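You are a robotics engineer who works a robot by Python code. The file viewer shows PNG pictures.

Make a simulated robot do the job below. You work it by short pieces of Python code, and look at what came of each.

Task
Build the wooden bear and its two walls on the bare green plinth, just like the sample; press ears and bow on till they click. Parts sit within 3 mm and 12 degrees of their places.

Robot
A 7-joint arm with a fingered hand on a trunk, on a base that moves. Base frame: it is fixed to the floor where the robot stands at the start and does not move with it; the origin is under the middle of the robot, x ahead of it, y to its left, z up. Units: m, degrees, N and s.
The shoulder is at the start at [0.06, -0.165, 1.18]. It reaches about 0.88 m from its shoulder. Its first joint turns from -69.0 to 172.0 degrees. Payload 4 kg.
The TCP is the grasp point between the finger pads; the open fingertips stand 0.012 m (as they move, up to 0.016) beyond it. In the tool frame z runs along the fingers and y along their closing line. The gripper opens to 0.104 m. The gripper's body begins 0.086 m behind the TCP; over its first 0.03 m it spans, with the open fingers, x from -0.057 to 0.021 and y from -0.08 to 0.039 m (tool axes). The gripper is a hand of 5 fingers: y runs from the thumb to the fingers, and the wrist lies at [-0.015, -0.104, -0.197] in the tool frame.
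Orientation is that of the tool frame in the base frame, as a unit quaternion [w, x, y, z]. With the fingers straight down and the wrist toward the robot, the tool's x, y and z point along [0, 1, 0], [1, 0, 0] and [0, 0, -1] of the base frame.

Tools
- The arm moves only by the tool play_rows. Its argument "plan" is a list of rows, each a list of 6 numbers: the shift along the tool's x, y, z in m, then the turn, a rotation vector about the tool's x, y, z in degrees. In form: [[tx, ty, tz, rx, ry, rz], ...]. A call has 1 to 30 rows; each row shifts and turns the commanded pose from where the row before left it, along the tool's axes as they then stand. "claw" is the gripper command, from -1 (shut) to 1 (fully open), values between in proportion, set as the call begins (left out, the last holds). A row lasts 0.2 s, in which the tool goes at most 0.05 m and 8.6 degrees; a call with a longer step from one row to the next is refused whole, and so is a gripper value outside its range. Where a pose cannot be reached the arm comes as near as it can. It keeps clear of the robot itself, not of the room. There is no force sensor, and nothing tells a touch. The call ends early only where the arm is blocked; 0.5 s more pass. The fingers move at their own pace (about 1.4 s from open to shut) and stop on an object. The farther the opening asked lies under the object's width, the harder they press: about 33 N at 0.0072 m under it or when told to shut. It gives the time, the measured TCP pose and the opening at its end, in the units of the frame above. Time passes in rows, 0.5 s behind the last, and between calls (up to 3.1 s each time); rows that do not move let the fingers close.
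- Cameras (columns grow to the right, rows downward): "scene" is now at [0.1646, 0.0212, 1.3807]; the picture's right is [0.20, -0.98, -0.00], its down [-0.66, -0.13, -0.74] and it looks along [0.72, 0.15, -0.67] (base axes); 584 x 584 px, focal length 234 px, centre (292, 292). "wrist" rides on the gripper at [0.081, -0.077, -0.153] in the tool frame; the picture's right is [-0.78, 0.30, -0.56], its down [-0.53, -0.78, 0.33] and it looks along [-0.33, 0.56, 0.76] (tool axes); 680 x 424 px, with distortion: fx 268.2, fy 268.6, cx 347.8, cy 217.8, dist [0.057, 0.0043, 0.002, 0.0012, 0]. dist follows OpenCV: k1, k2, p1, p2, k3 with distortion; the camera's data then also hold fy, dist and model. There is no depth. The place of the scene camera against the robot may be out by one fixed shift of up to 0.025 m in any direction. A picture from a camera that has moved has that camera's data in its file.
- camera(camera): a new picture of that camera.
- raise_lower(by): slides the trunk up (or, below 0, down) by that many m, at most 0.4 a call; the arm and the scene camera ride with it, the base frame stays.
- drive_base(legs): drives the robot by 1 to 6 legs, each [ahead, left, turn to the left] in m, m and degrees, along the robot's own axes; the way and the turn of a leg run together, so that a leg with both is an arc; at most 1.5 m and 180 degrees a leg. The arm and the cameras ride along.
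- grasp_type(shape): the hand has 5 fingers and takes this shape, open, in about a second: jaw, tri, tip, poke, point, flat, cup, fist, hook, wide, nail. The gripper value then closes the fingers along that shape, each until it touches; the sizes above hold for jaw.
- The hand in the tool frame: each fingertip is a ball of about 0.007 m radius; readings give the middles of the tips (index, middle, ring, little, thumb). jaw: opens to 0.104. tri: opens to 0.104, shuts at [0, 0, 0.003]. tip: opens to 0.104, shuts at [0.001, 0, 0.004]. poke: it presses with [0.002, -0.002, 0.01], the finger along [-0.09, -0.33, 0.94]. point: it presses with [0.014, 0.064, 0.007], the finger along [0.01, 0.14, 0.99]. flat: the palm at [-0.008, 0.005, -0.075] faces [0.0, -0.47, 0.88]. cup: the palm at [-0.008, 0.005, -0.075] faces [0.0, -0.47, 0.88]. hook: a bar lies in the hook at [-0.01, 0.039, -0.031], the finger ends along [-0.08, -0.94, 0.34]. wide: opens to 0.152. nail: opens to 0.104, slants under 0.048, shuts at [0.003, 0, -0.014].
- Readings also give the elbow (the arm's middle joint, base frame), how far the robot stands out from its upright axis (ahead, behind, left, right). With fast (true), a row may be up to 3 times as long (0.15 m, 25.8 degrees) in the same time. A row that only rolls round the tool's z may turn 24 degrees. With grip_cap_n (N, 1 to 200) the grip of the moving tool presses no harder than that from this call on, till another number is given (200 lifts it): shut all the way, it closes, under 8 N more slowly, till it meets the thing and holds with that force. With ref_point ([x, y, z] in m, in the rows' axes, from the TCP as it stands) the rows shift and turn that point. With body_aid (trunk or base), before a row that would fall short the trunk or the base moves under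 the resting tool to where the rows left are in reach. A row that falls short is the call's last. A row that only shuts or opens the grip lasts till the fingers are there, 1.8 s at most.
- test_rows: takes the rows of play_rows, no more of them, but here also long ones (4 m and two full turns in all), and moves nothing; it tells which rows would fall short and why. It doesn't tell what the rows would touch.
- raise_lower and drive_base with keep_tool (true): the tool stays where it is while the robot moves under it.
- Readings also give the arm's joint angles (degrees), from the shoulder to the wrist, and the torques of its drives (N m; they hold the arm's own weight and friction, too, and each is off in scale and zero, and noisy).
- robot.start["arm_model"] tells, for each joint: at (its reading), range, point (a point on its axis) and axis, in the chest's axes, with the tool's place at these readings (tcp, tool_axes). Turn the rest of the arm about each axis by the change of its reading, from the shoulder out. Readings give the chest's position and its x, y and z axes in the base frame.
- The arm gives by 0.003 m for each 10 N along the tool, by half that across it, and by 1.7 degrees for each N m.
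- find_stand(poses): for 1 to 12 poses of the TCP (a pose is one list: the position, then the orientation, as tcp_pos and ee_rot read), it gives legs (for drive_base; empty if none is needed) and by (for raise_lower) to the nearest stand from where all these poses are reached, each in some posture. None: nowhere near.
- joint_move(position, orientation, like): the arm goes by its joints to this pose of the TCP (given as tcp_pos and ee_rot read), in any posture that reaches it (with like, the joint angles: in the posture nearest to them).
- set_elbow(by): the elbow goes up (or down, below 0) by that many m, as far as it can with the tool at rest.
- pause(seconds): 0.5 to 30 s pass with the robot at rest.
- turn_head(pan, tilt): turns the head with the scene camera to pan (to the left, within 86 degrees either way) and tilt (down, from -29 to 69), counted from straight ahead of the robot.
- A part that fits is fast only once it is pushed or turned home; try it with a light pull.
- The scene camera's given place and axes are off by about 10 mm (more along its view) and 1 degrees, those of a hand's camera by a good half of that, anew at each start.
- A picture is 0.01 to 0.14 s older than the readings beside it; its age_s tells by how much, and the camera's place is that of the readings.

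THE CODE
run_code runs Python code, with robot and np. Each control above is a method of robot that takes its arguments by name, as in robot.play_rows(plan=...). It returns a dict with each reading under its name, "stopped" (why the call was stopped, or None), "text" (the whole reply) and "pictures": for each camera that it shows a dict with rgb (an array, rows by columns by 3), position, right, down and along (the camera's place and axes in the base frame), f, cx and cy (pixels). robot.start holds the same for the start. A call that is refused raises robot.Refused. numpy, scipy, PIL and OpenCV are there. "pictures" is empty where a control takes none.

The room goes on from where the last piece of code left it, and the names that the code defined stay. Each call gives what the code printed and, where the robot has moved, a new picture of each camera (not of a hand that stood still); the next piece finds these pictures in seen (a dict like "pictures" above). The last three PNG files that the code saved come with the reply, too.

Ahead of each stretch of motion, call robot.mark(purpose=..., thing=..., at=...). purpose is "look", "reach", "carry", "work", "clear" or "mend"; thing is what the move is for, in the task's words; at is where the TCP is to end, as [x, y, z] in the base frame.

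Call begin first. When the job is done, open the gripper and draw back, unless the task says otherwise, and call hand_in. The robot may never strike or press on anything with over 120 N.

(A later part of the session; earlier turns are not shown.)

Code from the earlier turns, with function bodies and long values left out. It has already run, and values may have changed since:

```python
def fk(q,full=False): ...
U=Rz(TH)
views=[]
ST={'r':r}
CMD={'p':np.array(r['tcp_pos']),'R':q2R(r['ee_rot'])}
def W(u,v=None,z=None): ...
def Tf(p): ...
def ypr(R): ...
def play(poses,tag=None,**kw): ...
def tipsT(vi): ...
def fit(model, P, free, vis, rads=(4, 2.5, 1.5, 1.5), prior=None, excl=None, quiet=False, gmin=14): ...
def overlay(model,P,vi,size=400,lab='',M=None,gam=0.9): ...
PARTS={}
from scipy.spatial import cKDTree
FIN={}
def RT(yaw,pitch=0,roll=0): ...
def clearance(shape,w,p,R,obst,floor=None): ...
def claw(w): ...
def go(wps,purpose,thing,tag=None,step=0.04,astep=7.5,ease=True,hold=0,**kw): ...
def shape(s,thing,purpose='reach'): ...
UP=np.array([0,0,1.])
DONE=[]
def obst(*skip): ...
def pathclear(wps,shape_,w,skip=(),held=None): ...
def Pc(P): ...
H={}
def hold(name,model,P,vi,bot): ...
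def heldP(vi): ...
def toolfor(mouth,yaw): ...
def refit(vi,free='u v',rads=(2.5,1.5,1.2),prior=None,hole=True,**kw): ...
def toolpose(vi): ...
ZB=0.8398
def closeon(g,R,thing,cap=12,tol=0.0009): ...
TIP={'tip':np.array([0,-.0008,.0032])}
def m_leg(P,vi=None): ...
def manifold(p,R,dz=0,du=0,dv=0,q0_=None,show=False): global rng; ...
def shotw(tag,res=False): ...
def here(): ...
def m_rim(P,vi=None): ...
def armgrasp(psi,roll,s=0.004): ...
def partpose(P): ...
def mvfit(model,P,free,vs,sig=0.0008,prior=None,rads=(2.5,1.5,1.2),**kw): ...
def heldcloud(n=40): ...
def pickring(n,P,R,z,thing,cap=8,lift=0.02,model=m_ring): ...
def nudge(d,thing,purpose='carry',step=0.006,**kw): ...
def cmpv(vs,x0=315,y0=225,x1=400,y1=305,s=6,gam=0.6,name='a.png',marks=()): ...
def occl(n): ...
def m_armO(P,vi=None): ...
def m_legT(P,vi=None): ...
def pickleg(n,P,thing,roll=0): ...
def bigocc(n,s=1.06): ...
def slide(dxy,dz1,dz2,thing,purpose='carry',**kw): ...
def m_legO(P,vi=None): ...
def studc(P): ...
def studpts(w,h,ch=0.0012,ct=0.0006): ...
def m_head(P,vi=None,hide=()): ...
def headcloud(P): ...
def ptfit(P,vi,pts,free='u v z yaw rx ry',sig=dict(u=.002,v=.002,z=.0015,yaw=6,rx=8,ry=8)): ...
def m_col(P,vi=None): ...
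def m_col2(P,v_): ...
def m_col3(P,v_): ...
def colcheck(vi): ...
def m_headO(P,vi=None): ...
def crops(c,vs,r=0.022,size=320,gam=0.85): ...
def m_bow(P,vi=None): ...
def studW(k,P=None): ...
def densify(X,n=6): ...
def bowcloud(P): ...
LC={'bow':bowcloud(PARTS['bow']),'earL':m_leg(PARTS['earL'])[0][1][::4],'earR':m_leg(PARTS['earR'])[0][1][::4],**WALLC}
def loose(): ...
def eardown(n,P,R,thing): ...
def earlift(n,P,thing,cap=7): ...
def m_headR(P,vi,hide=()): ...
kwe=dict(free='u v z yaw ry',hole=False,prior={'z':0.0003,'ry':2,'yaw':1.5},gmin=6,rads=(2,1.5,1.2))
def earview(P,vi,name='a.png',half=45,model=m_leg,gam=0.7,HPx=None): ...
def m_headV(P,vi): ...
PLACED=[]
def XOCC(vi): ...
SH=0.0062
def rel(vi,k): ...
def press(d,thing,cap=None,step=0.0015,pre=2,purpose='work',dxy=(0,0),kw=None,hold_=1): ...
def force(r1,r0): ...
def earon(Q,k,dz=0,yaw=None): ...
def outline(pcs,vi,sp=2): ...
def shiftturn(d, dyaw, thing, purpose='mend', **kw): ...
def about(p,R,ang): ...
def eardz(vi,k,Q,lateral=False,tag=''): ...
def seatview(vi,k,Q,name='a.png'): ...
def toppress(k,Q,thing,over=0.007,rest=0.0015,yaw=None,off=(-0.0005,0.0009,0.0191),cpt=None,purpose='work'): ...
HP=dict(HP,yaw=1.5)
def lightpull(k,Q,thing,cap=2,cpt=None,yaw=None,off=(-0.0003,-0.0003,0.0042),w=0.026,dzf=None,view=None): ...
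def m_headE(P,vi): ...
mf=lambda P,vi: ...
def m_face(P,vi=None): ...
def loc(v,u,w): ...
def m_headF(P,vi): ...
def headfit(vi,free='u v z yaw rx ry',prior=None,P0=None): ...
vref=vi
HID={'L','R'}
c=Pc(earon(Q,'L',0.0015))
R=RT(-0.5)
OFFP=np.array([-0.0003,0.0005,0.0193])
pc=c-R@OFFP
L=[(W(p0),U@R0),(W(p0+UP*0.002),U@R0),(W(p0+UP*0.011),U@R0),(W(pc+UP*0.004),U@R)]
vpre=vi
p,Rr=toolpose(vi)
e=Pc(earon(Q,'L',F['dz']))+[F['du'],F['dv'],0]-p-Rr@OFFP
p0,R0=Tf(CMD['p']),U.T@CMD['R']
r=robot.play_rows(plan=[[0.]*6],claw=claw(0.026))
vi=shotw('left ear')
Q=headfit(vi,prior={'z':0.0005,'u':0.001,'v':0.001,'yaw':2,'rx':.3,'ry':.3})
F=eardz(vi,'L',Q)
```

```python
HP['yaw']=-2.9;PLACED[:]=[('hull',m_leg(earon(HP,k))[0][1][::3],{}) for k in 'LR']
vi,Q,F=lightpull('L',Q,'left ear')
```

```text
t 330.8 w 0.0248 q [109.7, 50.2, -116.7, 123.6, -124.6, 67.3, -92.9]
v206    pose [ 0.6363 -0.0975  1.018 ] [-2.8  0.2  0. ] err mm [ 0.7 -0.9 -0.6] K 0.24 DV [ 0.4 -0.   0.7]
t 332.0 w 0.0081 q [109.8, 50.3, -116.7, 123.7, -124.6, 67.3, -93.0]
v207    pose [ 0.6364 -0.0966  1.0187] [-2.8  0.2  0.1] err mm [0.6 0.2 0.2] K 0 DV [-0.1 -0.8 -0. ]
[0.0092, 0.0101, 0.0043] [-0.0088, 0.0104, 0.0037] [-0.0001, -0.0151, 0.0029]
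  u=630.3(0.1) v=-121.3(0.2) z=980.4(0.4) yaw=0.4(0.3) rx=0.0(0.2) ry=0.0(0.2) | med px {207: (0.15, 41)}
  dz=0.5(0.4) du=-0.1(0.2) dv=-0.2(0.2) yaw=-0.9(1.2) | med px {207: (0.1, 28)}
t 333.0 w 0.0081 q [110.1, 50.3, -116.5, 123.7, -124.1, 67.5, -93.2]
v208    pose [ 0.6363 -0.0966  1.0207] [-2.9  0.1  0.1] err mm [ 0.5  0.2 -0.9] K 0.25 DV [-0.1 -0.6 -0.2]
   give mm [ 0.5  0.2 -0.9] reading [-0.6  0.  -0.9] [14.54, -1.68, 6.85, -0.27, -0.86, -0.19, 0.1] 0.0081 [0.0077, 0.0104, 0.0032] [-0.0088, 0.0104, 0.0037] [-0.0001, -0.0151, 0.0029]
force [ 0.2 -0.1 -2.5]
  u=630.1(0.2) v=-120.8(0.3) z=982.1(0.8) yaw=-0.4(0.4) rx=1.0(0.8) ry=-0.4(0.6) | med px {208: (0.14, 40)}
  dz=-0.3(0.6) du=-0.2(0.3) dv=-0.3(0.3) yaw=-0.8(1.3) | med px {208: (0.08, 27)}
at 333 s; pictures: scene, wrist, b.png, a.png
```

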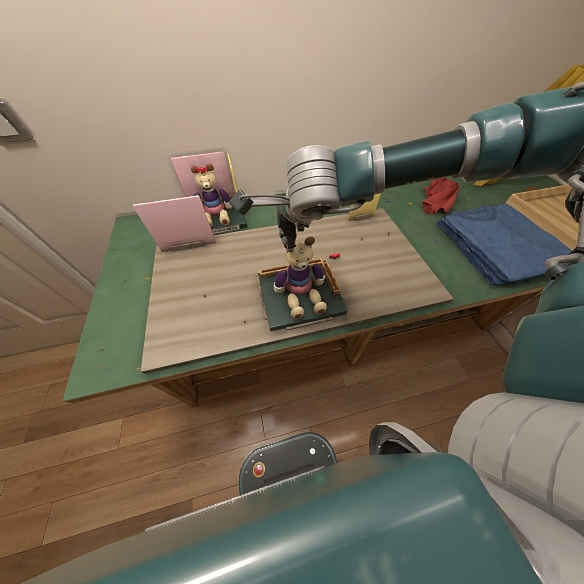

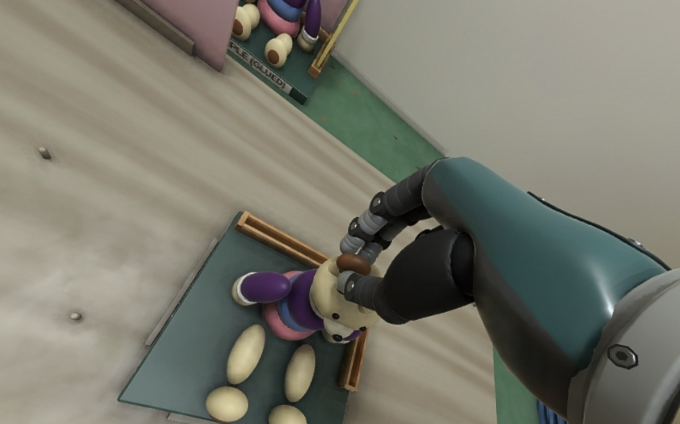

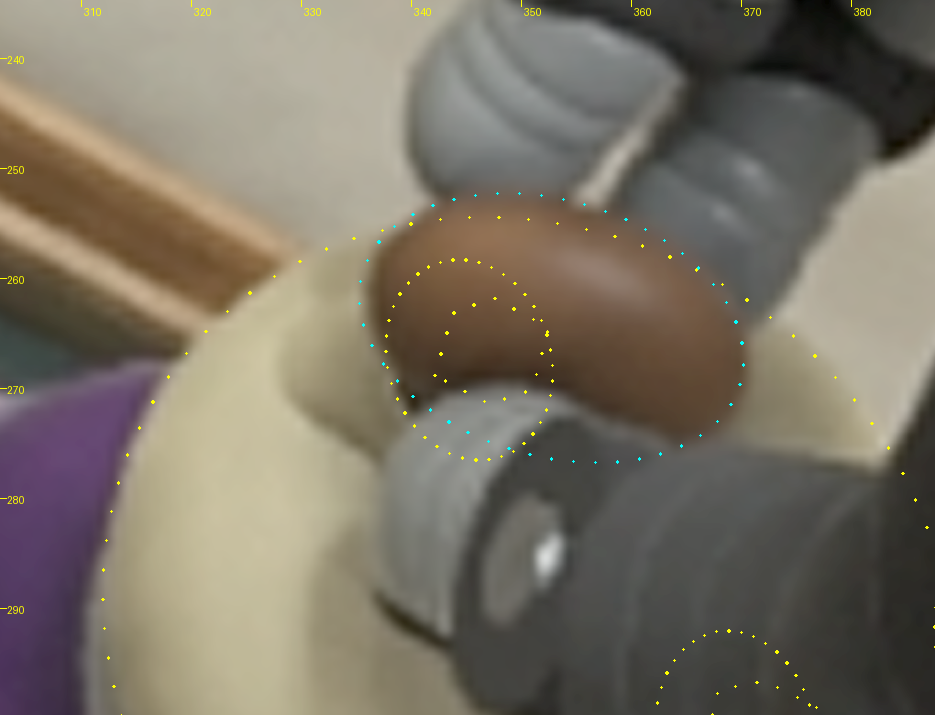

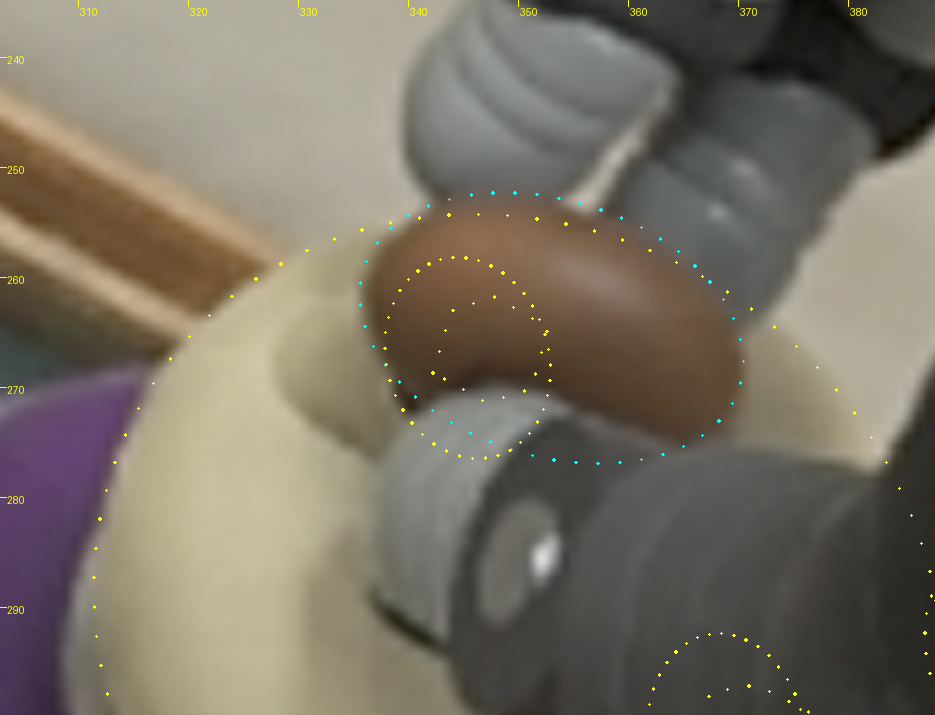

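```python
p0,R0=Tf(CMD['p']),U.T@CMD['R']
robot.mark(purpose='clear',thing='left ear',at=[float(x) for x in W(p0-UP*0.003)])
play([(W(p0-UP*d),U@R0) for d in(0.0018,0.003)])
r=robot.play_rows(plan=[[0.]*6],claw=claw(0.026));ST['r']=r;vi=shotw('left ear let go')
HP['yaw']=0;Q=headfit(vi,prior={'z':0.001,'u':0.001,'v':0.001,'yaw':3,'rx':.3,'ry':.3});F=eardz(vi,'L',Q);HP['yaw']=Q['yaw']
DONE.append('earL')
for k in 'LR': FIN['ear'+k]=m_leg(earon(HP,k))[0][1][::4]
def armclear(p,R,skip=(),**kw):
    r_=ST['r'];Cc=np.array(r_['chest axes']).T;cp=np.array(r_['chest position'])+W(kw.get('du',0),kw.get('dv',0),kw.get('dz',0));m=manifold(p,R,**kw)
    if m[1] is None: return m
    T_,P_,A_=fk(m[1][1],True);P_=np.array([Tf(Cc@x+cp) for x in P_]);ob=np.concatenate(list(obst(*skip).values()))
    X=np.array([P_[3]+(P_[5]-P_[3])*t for t in np.linspace(0,1,25)]);return m[0],'elbow',P_[3].round(2),'wrist',P_[5].round(2),'forearm clear',round(cKDTree(ob).query(X)[0].min()-0.055,3)
PB=PARTS['bow'];Rb=RT(PB['yaw']-90);gb=np.array([PB['u'],PB['v'],PB['z']+PB['zw']])-Rb@TIP['tip']
print(clearance('tip',0.046,gb,Rb,obst('bow'),ZB),clearance('tip',0.046,gb,Rb,obst('bow')),armclear(gb,Rb))
Rp=RT(HP['yaw']-90);gp=studW('B')+UP*PB['zw']-Rp@TIP['tip']
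print([clearance('tip',w,gp,Rp,obst('bow','post')) for w in(0.03,0.042)],armclear(gp,Rp))
```

```text
t 333.9 w 0.0081 q [109.7, 50.2, -116.6, 123.6, -124.6, 67.3, -93.0]
v209    pose [ 0.6363 -0.096   1.0185] [-2.9  0.1  0.1] err mm [ 0.5  0.8 -0.2] K 0.25 DV [ 0.1 -0.5 -0.1]
  u=630.5(0.2) v=-120.1(0.2) z=980.7(0.5) yaw=0.4(0.3) rx=-0.0(0.3) ry=0.1(0.3) | med px {209: (0.12, 44)}
  dz=0.0(0.3) du=0.1(0.1) dv=-0.0(0.2) yaw=-0.5(0.8) | med px {209: (0.09, 37)}
(np.float64(0.003966570966602467), 'floor') (np.float64(0.020534382636612215), 'slotB') (np.float64(28.1), 'elbow', array([ 0.47, -0.32,  1.2 ]), 'wrist', array([ 0.7 , -0.16,  1.05]), 'forearm clear', np.float64(0.008))
[(np.float64(0.0028917231008493277), 'earL'), (np.float64(0.0028381237846416534), 'earL')] (np.float64(18.2), 'elbow', array([ 0.47, -0.27,  1.36]), 'wrist', array([ 0.6 , -0.02,  1.22]), 'forearm clear', np.float64(0.151))
at 335 s; pictures: scene, wrist
```

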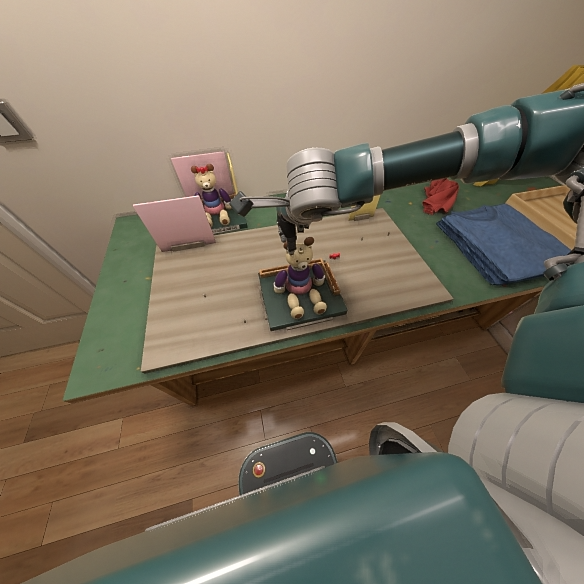

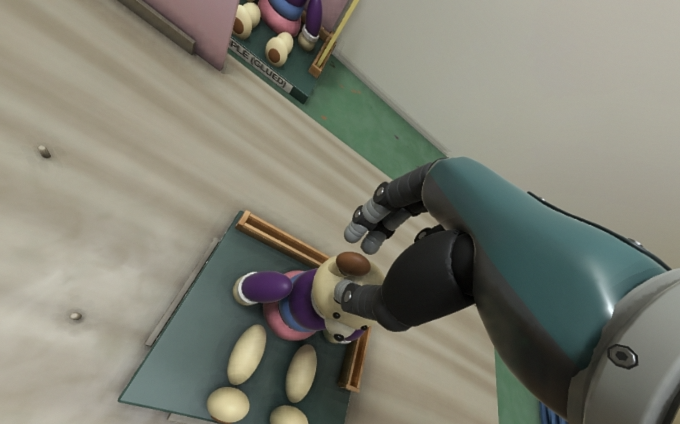

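```python
Rb=RT(PB['yaw']);gb=np.array([PB['u'],PB['v'],PB['z']+0.0095])-Rb@TIP['tip']
print(clearance('tip',0.03,gb,Rb,obst('bow')),armclear(gb,Rb))
Rp=RT(HP['yaw']);gp=studW('B')+UP*0.0095-Rp@TIP['tip'];print([clearance('tip',w,gp,Rp,obst('bow','post')) for w in(0.012,0.026)],armclear(gp,Rp))
p0,R0=Tf(CMD['p']),U.T@CMD['R'];hv=gb+UP*0.04
wps=[(p0+UP*0.028,R0),(np.array([0.665,-0.17,1.058]),RT(-2)),(np.array([0.712,-0.252,0.985]),RT(0)),(hv,Rb)]
assert pathclear(wps,'tri',0.026,['post'])>0.003
vi=go(wps,'reach','bow',step=0.04)
shape('tip','bow')
P=fit(m_bow,PB,'u v yaw',[vi],gmin=8,rads=(3,2,1.5))
overlay(m_bow,P,vi,size=500,M=fit.M).save('a.png')
```

```text
(np.float64(-0.0014188621960154538), 'earR') (np.float64(33.2), 'elbow', array([ 0.37, -0.42,  1.2 ]), 'wrist', array([ 0.62, -0.28,  1.05]), 'forearm clear', np.float64(0.069))
[(np.float64(0.00248627413340182), 'head'), (np.float64(0.0033320102400870378), 'head')] (np.float64(17.4), 'elbow', array([ 0.37, -0.41,  1.14]), 'wrist', array([ 0.51, -0.13,  1.22]), 'forearm clear', np.float64(0.171))
clearance (np.float64(0.0048), 'earL', array([ 0.636, -0.097,  1.024]))
t 337.8 w 0.0252 q [95.0, 60.2, -121.7, 95.8, -126.5, 36.9, -119.6]
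v210    pose [ 0.7205 -0.2645  0.8923] [-0.1 -0.1  0. ] err mm [-0.5  1.7 -0.2] K 0.2 DV [0. 0. 0.]
tip 0.0991 [[0.001, 0.0585, 0.0025], [-0.0082, -0.0035, -0.046], [-0.0247, -0.007, -0.0553], [-0.0363, -0.0077, -0.0622], [0.0005, -0.0574, 0.0021]]
  u=721.0(0.1) v=-265.8(0.1) yaw=-0.4(0.5) | med px {210: (0.14, 37)}
at 339 s; pictures: scene, wrist, a.png
```

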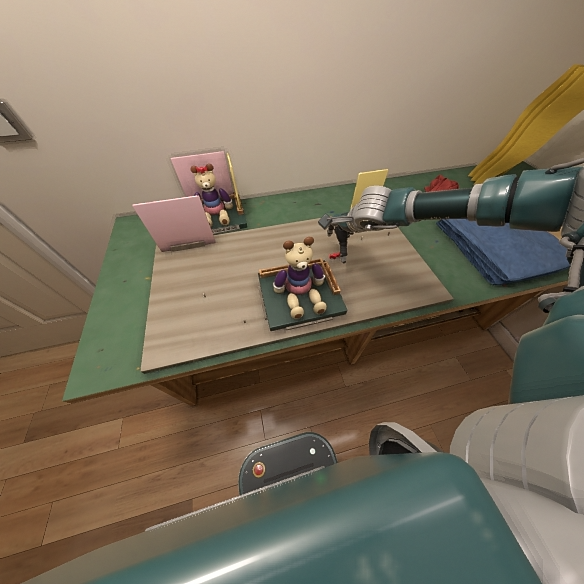

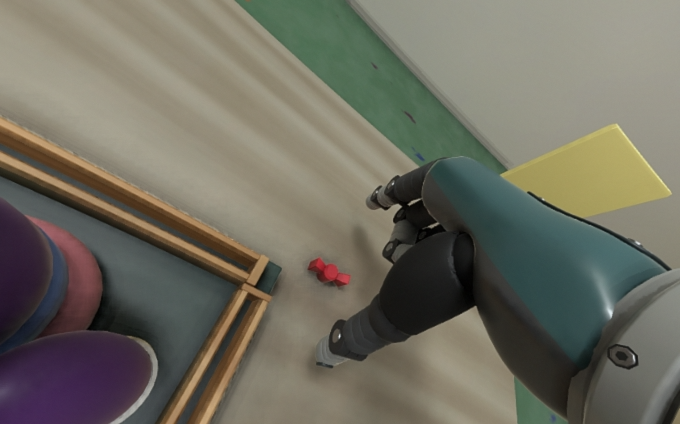

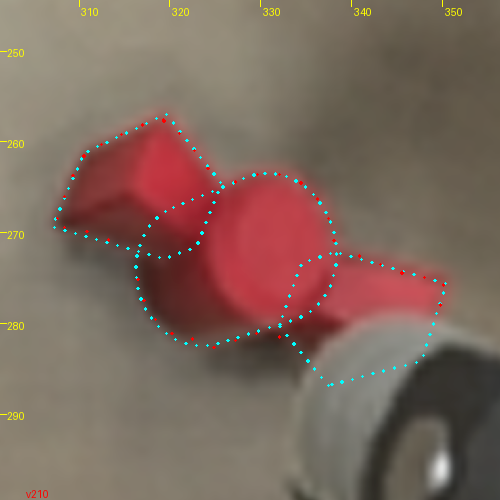

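```python
import inspect
from PIL import Image
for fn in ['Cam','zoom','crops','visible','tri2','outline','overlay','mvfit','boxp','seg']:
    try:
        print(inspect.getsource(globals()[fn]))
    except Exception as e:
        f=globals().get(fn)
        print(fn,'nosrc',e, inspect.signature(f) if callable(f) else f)
r=robot.camera(camera='scene');Image.fromarray(r['pictures']['scene']['rgb']).resize((1168,1168),Image.LANCZOS).save('s.png')
r=robot.camera(camera='wrist');Image.fromarray(r['pictures']['wrist']['rgb']).resize((1360,848),Image.LANCZOS).save('w.png')
```

```text
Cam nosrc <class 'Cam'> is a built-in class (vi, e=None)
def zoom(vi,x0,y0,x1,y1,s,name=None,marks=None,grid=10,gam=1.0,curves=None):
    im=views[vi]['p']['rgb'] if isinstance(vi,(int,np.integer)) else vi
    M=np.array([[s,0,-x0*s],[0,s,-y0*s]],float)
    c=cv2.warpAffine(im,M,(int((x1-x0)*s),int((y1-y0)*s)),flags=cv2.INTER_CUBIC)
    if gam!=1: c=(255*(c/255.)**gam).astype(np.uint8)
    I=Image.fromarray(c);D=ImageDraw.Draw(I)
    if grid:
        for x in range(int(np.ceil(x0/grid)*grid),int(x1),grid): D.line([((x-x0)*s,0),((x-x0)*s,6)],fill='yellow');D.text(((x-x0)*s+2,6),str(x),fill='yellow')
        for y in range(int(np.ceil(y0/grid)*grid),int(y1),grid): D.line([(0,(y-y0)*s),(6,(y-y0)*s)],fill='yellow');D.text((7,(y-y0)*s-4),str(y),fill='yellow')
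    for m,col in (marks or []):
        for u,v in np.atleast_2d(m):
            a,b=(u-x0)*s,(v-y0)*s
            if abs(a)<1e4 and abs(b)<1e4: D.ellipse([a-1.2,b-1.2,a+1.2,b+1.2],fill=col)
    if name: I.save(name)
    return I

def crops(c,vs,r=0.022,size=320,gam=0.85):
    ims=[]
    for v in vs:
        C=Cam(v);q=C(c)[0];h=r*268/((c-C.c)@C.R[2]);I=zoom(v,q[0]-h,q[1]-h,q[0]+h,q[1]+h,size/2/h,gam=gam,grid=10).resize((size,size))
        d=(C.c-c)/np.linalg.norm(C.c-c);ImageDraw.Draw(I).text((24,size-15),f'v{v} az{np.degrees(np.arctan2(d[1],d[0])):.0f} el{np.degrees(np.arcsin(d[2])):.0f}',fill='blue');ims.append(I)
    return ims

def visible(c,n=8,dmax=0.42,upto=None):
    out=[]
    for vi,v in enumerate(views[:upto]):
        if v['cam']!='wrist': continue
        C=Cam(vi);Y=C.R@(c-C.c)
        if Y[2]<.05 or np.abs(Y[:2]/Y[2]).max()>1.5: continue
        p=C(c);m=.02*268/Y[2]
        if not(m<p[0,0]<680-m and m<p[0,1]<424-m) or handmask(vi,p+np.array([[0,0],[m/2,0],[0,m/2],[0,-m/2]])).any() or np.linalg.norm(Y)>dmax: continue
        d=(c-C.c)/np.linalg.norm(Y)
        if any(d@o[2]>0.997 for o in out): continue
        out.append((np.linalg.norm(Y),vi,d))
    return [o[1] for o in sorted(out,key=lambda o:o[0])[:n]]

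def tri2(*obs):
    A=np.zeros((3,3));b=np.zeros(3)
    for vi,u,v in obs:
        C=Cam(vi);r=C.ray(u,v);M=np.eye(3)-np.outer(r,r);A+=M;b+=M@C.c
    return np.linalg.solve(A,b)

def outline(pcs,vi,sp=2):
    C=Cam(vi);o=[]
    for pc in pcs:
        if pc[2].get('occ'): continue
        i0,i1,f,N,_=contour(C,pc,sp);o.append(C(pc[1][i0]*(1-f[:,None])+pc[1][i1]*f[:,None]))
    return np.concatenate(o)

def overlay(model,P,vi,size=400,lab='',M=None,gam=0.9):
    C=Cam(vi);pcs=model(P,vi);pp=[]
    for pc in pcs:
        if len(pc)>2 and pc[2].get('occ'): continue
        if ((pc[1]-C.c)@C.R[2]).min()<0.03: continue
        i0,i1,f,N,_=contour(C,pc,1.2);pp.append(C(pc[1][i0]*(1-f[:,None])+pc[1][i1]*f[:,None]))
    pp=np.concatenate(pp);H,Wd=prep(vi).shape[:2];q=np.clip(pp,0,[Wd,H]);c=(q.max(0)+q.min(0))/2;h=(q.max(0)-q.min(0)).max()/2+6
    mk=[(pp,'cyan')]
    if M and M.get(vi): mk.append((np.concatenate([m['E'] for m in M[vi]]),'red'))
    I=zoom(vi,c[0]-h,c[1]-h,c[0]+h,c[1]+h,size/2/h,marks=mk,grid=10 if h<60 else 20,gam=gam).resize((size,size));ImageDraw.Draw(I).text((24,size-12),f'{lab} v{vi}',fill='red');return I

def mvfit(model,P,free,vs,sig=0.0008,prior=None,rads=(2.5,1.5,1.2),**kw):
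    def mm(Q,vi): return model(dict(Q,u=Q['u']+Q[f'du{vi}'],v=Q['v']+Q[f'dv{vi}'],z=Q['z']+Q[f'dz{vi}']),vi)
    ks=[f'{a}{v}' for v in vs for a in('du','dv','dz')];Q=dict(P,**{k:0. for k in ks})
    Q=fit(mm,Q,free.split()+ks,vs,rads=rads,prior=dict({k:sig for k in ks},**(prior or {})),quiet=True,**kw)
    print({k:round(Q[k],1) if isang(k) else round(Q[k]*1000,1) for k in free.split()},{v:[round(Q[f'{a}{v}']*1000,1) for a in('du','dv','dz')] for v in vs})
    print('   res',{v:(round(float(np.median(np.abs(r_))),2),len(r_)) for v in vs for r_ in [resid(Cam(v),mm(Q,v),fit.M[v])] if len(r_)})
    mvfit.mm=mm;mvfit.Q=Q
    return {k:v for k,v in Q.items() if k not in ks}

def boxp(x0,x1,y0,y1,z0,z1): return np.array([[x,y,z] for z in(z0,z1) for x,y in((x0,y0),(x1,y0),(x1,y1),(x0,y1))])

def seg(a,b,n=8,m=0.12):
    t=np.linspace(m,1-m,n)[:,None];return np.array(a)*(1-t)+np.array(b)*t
at 339 s; pictures: s.png, w.png
```

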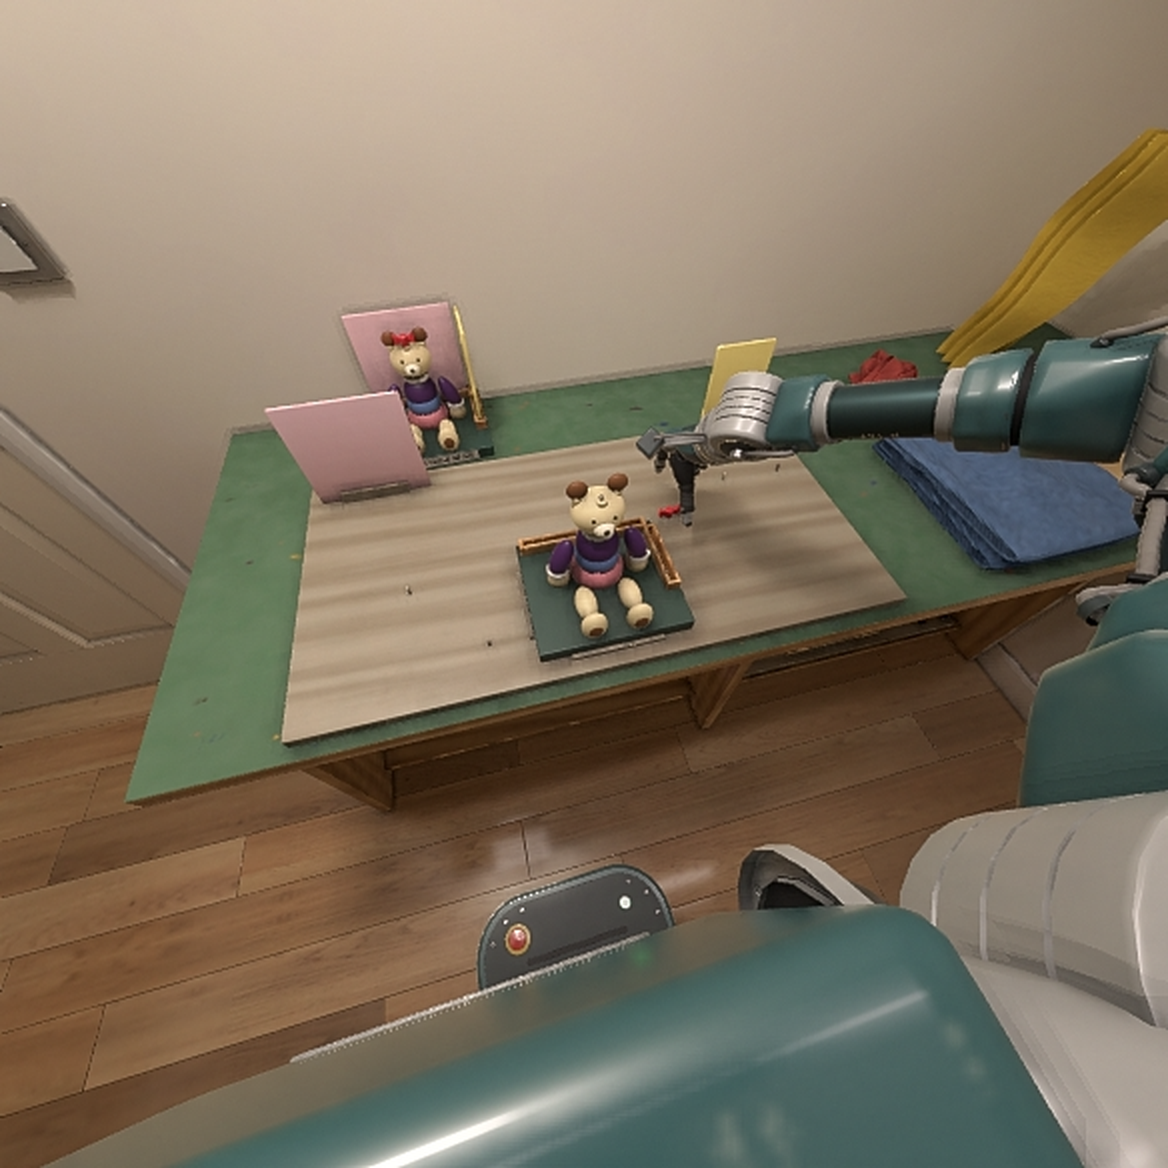

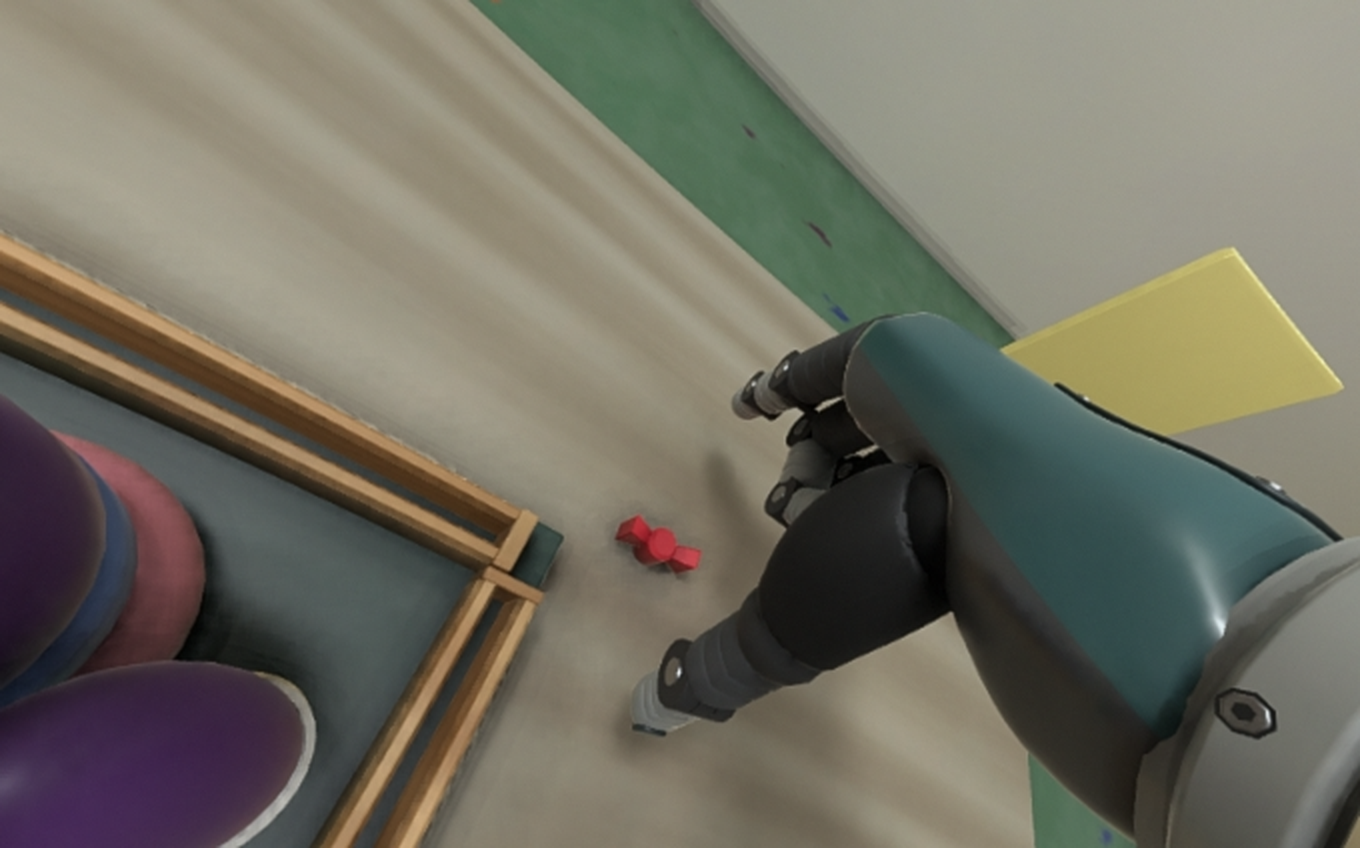

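```python
PB=PARTS['bow'];foot=Pc(PB);print(foot,studW('B'),studW('L'),studW('R'),SH)
for yaw in (0,):
  for roll in (0,6,10,14,18):
    R=RT(yaw,0,roll);gb=foot+UP*0.0095-R@TIP['tip']
    out=[clearance('tip',0.028,gb+UP*dz,R,obst('bow'),ZB) for dz in (0,0.01,0.02,0.04)]
    gp=studW('B')+UP*0.0095-R@TIP['tip']
    out2=clearance('tip',0.028,gp,R,obst('bow','head','headtop'))
    out3=clearance('tip',0.028,gp,R,obst('bow'))
    print(yaw,roll,[(round(a*1000,1),b) for a,b in out],'place',out2,out3,armclear(gb,R,skip=('bow',)),manifold(gp,R)[0])
```

```text
[ 0.7203 -0.2661  0.8398] [ 0.6183 -0.1215  1.0092] [ 0.635  -0.0968  1.0049] [ 0.6354 -0.1459  1.0049] 0.0062
0 0 [(np.float64(-1.5), 'earR'), (np.float64(0.2), 'earR'), (np.float64(4.4), 'earR'), (np.float64(17.5), 'earR')] place (np.float64(0.00608139914420885), 'earR') (np.float64(0.003548879146351671), 'head') (np.float64(33.3), 'elbow', array([ 0.37, -0.43,  1.2 ]), 'wrist', array([ 0.62, -0.28,  1.05]), 'forearm clear', np.float64(0.077)) 17.4
0 6 [(np.float64(2.2), 'floor'), (np.float64(12.2), 'floor'), (np.float64(22.2), 'floor'), (np.float64(35.6), 'earR')] place (np.float64(0.006161049973290685), 'earR') (np.float64(0.003555989395973523), 'head') (np.float64(41.0), 'elbow', array([ 0.36, -0.43,  1.18]), 'wrist', array([ 0.62, -0.3 ,  1.05]), 'forearm clear', np.float64(0.094)) 17.4
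0 10 [(np.float64(2.2), 'floor'), (np.float64(12.2), 'floor'), (np.float64(22.2), 'floor'), (np.float64(41.1), 'slotS')] place (np.float64(0.0062144753664095725), 'earR') (np.float64(0.003565798003084034), 'head') (np.float64(38.7), 'elbow', array([ 0.36, -0.43,  1.19]), 'wrist', array([ 0.62, -0.31,  1.04]), 'forearm clear', np.float64(0.103)) 17.6
0 14 [(np.float64(2.2), 'floor'), (np.float64(12.2), 'floor'), (np.float64(22.2), 'floor'), (np.float64(41.1), 'slotS')] place (np.float64(0.006230401107173245), 'earL') (np.float64(0.0035795954907652016), 'head') (np.float64(33.6), 'elbow', array([ 0.36, -0.43,  1.2 ]), 'wrist', array([ 0.62, -0.33,  1.04]), 'forearm clear', np.float64(0.115)) 18.0
0 18 [(np.float64(2.2), 'floor'), (np.float64(12.2), 'floor'), (np.float64(22.2), 'floor'), (np.float64(41.2), 'slotS')] place (np.float64(0.0061818957726283855), 'earL') (np.float64(0.0035972984513098225), 'head') (np.float64(24.1), 'elbow', array([ 0.36, -0.43,  1.21]), 'wrist', array([ 0.62, -0.34,  1.04]), 'forearm clear', np.float64(0.133)) 18.4
at 339 s; pictures: none, as the robot has not moved
```

```python
Rb=RT(0,0,8);gb=foot+UP*0.0098-Rb@TIP['tip']
wps=[(gb+UP*0.016,Rb),(gb,Rb)]
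pathclear(wps,'tip',0.03,['bow'])
vi=go(wps,'reach','bow',step=0.012,claw=claw(0.030))
P=fit(m_bow,PB,'u v yaw',[vi],rads=(3,2,1.5,1.2),gmin=8)
print(Pc(P),tipsT(vi) if True else '',toolpose(vi)[0]-gb)
overlay(m_bow,P,vi,700).save('a.png')
```

```text
clearance (np.float64(0.018699999999999998), 'earR', array([ 0.721, -0.266,  0.889]))
t 340.3 w 0.036 q [88.9, 59.9, -121.5, 89.0, -119.7, 24.6, -123.6]
v211    pose [ 0.7214 -0.2674  0.8523] [-0.1 -0.4  8. ] err mm [ 0.3 -0.8 -0.5] K 0.41 DV [0. 0. 0.]
  u=720.0(0.1) v=-266.4(0.1) yaw=-0.4(0.5) | med px {211: (0.17, 56)}
[ 0.72   -0.2664  0.8398] [[ 0.7445 -0.2673  0.8481]
 [ 0.7177 -0.2833  0.8973]
 [ 0.7147 -0.2995  0.9036]
 [ 0.714  -0.312   0.9089]
 [ 0.6959 -0.2665  0.8491]] [ 0.0003 -0.0008 -0.0005]
at 340 s; pictures: scene, wrist, a.png
```

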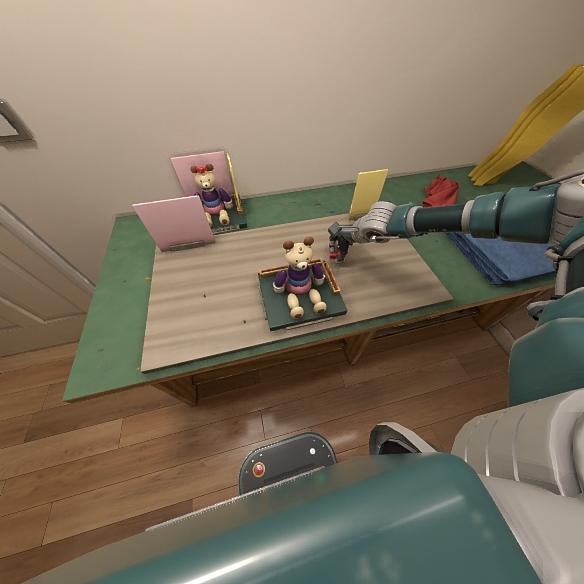

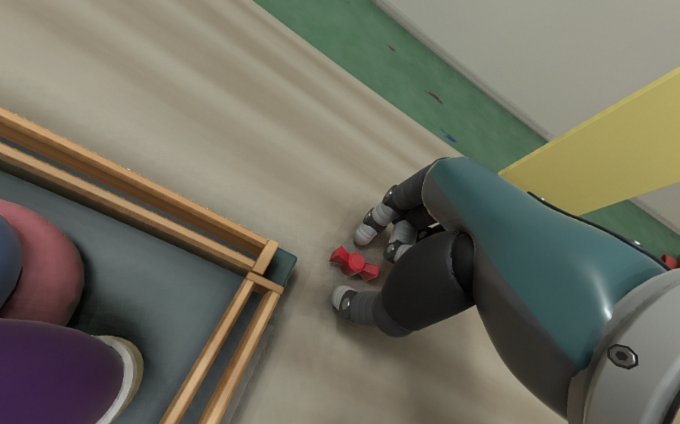

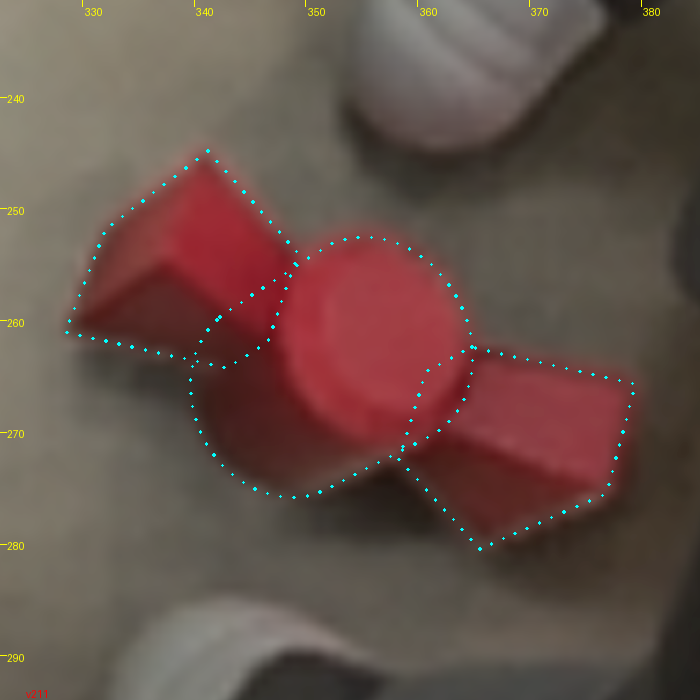

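```python
g2=np.array([P['u'],P['v'],0.8398+0.0095])-Rb@TIP['tip']
print(g2-here()[0])
vi=closeon(g2,Rb,'bow',cap=5)
P1=fit(m_bow,P,'u v yaw rx ry',[vi],rads=(3,2,1.5,1.2),gmin=8,prior={'rx':3,'ry':3})
print(tipsT(vi)[[0,4]])
hold('bow',m_bow,P1,vi,[0,0,0])
overlay(m_bow,P1,vi,700).save('a.png')
```

```text
[-0.0004  0.0001 -0.0001]
   corr mm 0.5
t 342.2 w 0.0078 q [89.0, 60.1, -121.6, 89.1, -119.8, 24.6, -123.6]
[0.0012, 0.0103, 0.005] [-0.0093, -0.0038, -0.0526] [0.0003, -0.0141, 0.0031]
v212    pose [ 0.7218 -0.267   0.8532] [-0.1 -0.4  8.1] err mm [ 0.6 -0.1  0.7] K 0 DV [0. 0. 0.]
  u=720.3(0.3) v=-265.0(0.2) yaw=2.0(0.7) rx=-0.9(1.0) ry=0.7(1.1) | med px {212: (0.11, 40)}
[[ 0.7321 -0.2651  0.8484]
 [ 0.7077 -0.2663  0.8503]]
   in hand: origin [ 0.1 -1.4 13.6] mouth [ 0.1 -1.4 13.6]
at 342 s; pictures: scene, wrist, a.png
```

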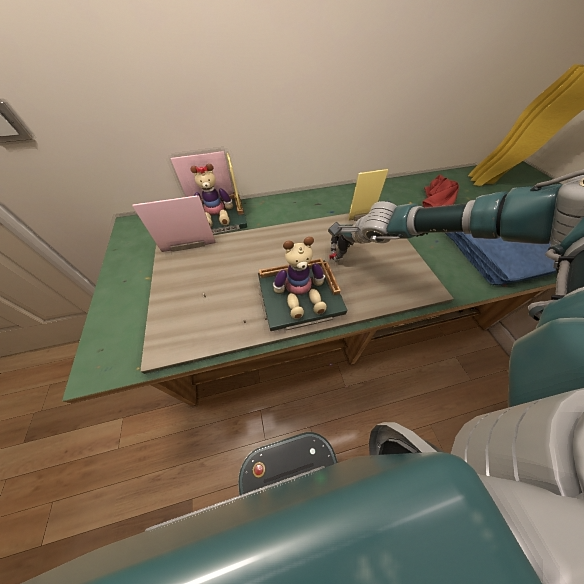

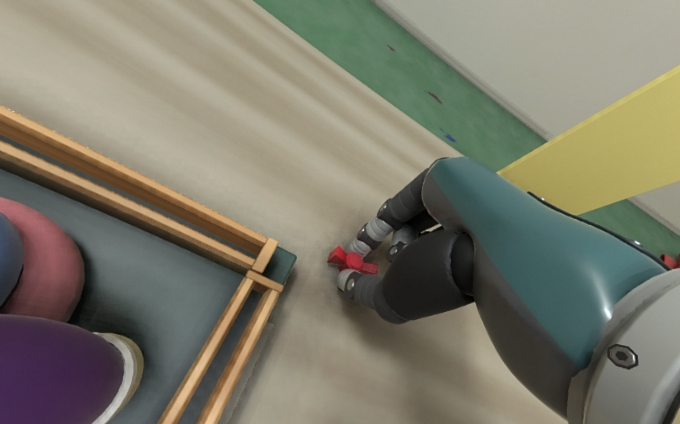

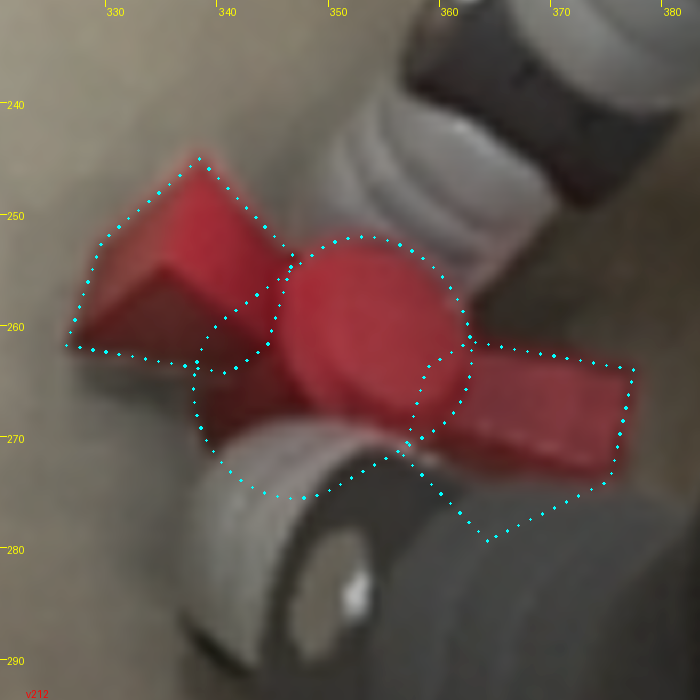

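```python
p0,R0=here()
wps=[(p0+UP*0.012,R0),(p0+[0,0,0.045],R0)]
pathclear(wps,'tip',0.012,['bow'])
vi=go(wps,'carry','bow',step=0.016)
P2=refit(vi,free='u v z yaw rx ry',hole=False,prior={'u':.001,'v':.001,'z':.001,'yaw':4,'rx':4,'ry':4},gmin=8)
overlay(m_bow,P2,vi,700).save('a.png')
```

```text
clearance (np.float64(0.0249), 'earR', array([ 0.721, -0.267,  0.857]))
t 343.5 w 0.0078 q [97.4, 62.6, -123.8, 93.8, -113.8, 29.3, -127.9]
v213    pose [ 0.7193 -0.2671  0.8987] [-0.1 -0.3  8. ] err mm [-2.  -0.2  1.1] K 0.37 DV [0. 0. 0.]
  u=716.8(0.4) v=-265.1(0.3) z=885.6(0.7) yaw=3.8(0.5) rx=-0.4(0.8) ry=-0.2(1.0) | med px {213: (0.09, 40)}
   slip mm [-0.95  0.12  0.41] deg [np.float64(0.6), np.float64(-0.8), np.float64(1.9)]
   in hand: origin [ 0.2 -2.4 13.2] mouth [ 0.2 -2.4 13.2]
at 343 s; pictures: scene, wrist, a.png
```

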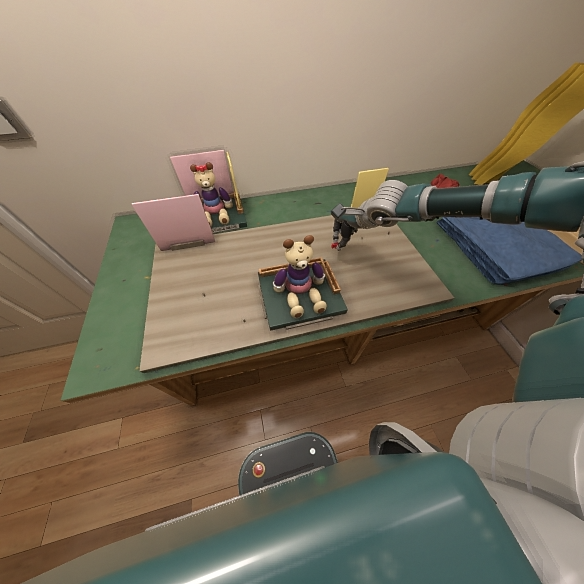

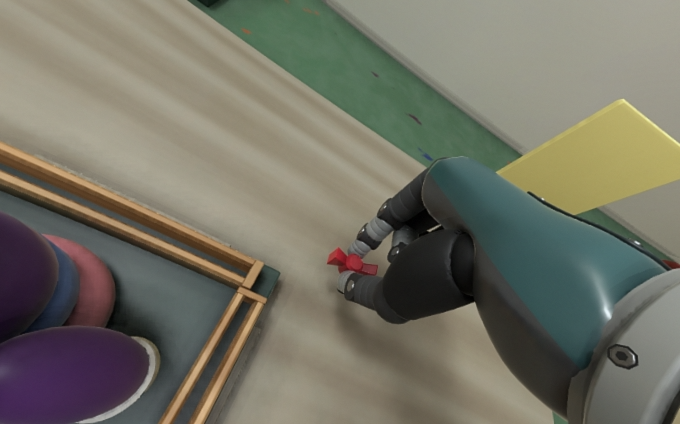

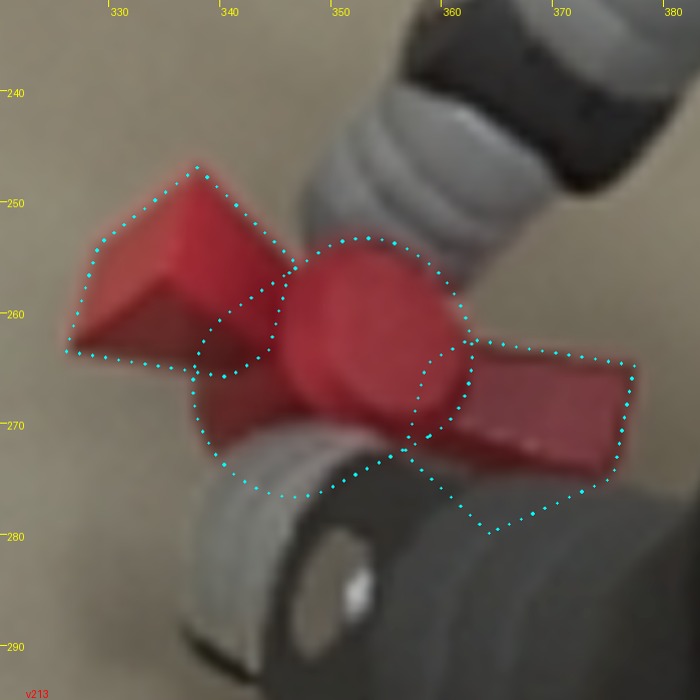

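```python
ph,Rh=toolfor(studW('B')+UP*(SH+0.008),HP['yaw']);print(ph,ypr(U@Rh))
p0,R0=here()
wps=[(np.array([0.712,-0.255,1.00]),R0),(np.array([0.675,-0.205,1.066]),Rh),(ph+[0.006,-0.012,0.026],Rh),(ph+UP*0.012,Rh),(ph,Rh)]
cl=pathclear(wps,'tip',0.012,['bow'],held=heldcloud());print(manifold(ph,Rh))
assert cl>0.004
vi=go(wps,'carry','bow',step=0.035)
EARSON=['L','R'];print(HID,PLACED)
P2=refit(vi,free='u v z yaw rx ry',hole=False,prior={'u':.001,'v':.001,'z':.0005,'yaw':4,'rx':3,'ry':3},gmin=8)
overlay(m_bow,P2,vi,700).save('a.png')
```

```text
[ 0.6206 -0.1238  1.0364] [-3.5013 -0.5309  8.3906]
clearance (np.float64(0.0085), 'headtop', array([ 0.621, -0.124,  1.036]))
(np.float64(17.8), (4, array([  61.,   60.,  -56.,  126., -127.,   82., -113.])))
t 346.0 w 0.0078 q [114.3, 61.3, -118.6, 127.3, -120.7, 60.0, -96.9]
v214    pose [ 0.6204 -0.1249  1.0334] [-3.5 -0.3  8.3] err mm [-0.3 -1.1 -3. ] K 0.23 DV [0.3 0.2 1. ]
{'R', 'L'} [('hull', array([[ 0.6365, -0.0973,  1.027 ],
       [ 0.6363, -0.0976,  1.027 ],
       [ 0.636 , -0.0972,  1.027 ],
       ...,
       [ 0.6361, -0.0969,  1.0049],
       [ 0.6364, -0.0966,  1.0049],
       [ 0.6366, -0.0968,  1.0049]], shape=(2000, 3)), {}), ('hull', array([[ 0.634 , -0.1464,  1.027 ],
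       [ 0.6338, -0.1467,  1.027 ],
       [ 0.6335, -0.1462,  1.027 ],
       ...,
       [ 0.6336, -0.1459,  1.0049],
       [ 0.6339, -0.1456,  1.0049],
       [ 0.6341, -0.1458,  1.0049]], shape=(2000, 3)), {})]
  u=618.3(0.3) v=-121.5(0.3) z=1020.8(0.5) yaw=-2.8(0.6) rx=-0.1(0.9) ry=0.3(1.1) | med px {214: (0.1, 39)}
   slip mm [0.27 1.13 0.37] deg [np.float64(0.0), np.float64(0.5), np.float64(-3.3)]
   in hand: origin [ 1.4 -2.2 13. ] mouth [ 1.4 -2.2 13. ]
at 346 s; pictures: scene, wrist, a.png
```

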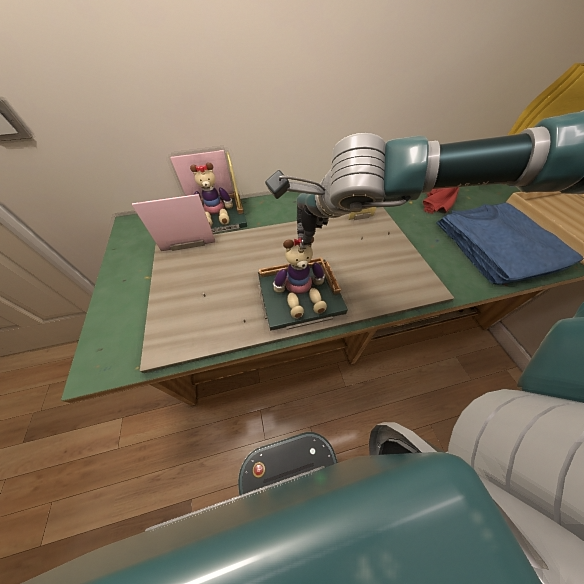

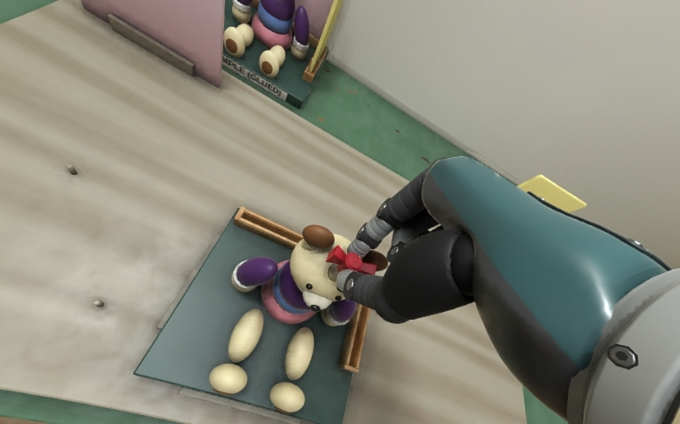

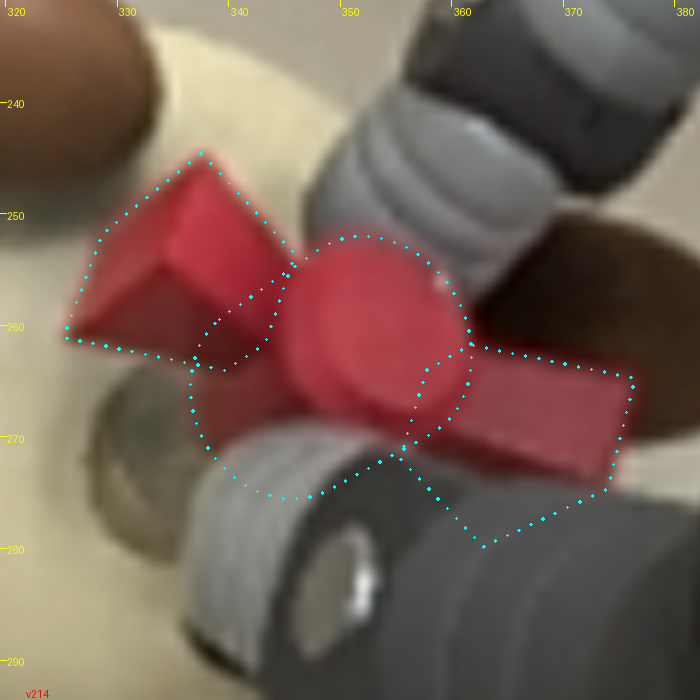

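```python
HID={'L','R','B'}
e=rel(vi,'B');Q=rel.Q
earview(heldP(vi),vi,model=m_bow,HPx=Q)
print(tipsT(vi)[[0,4]],Pc(heldP(vi)))
```

```text
  u=631.2(0.1) v=-121.4(0.1) z=979.7(0.3) yaw=0.7(0.1) rx=-0.1(0.1) ry=0.0(0.1) | med px {214: (0.11, 94)}
>> mouth-stud top mm [-0.87 -0.    5.97] head seen off by [ 0.9  0.  -0.6] yaw err -3.5 tilt -0.1 0.3
[[ 0.6298 -0.1237  1.0299]
 [ 0.6063 -0.1219  1.0306]] [ 0.6183 -0.1215  1.0208]
at 346 s; pictures: a.png
```

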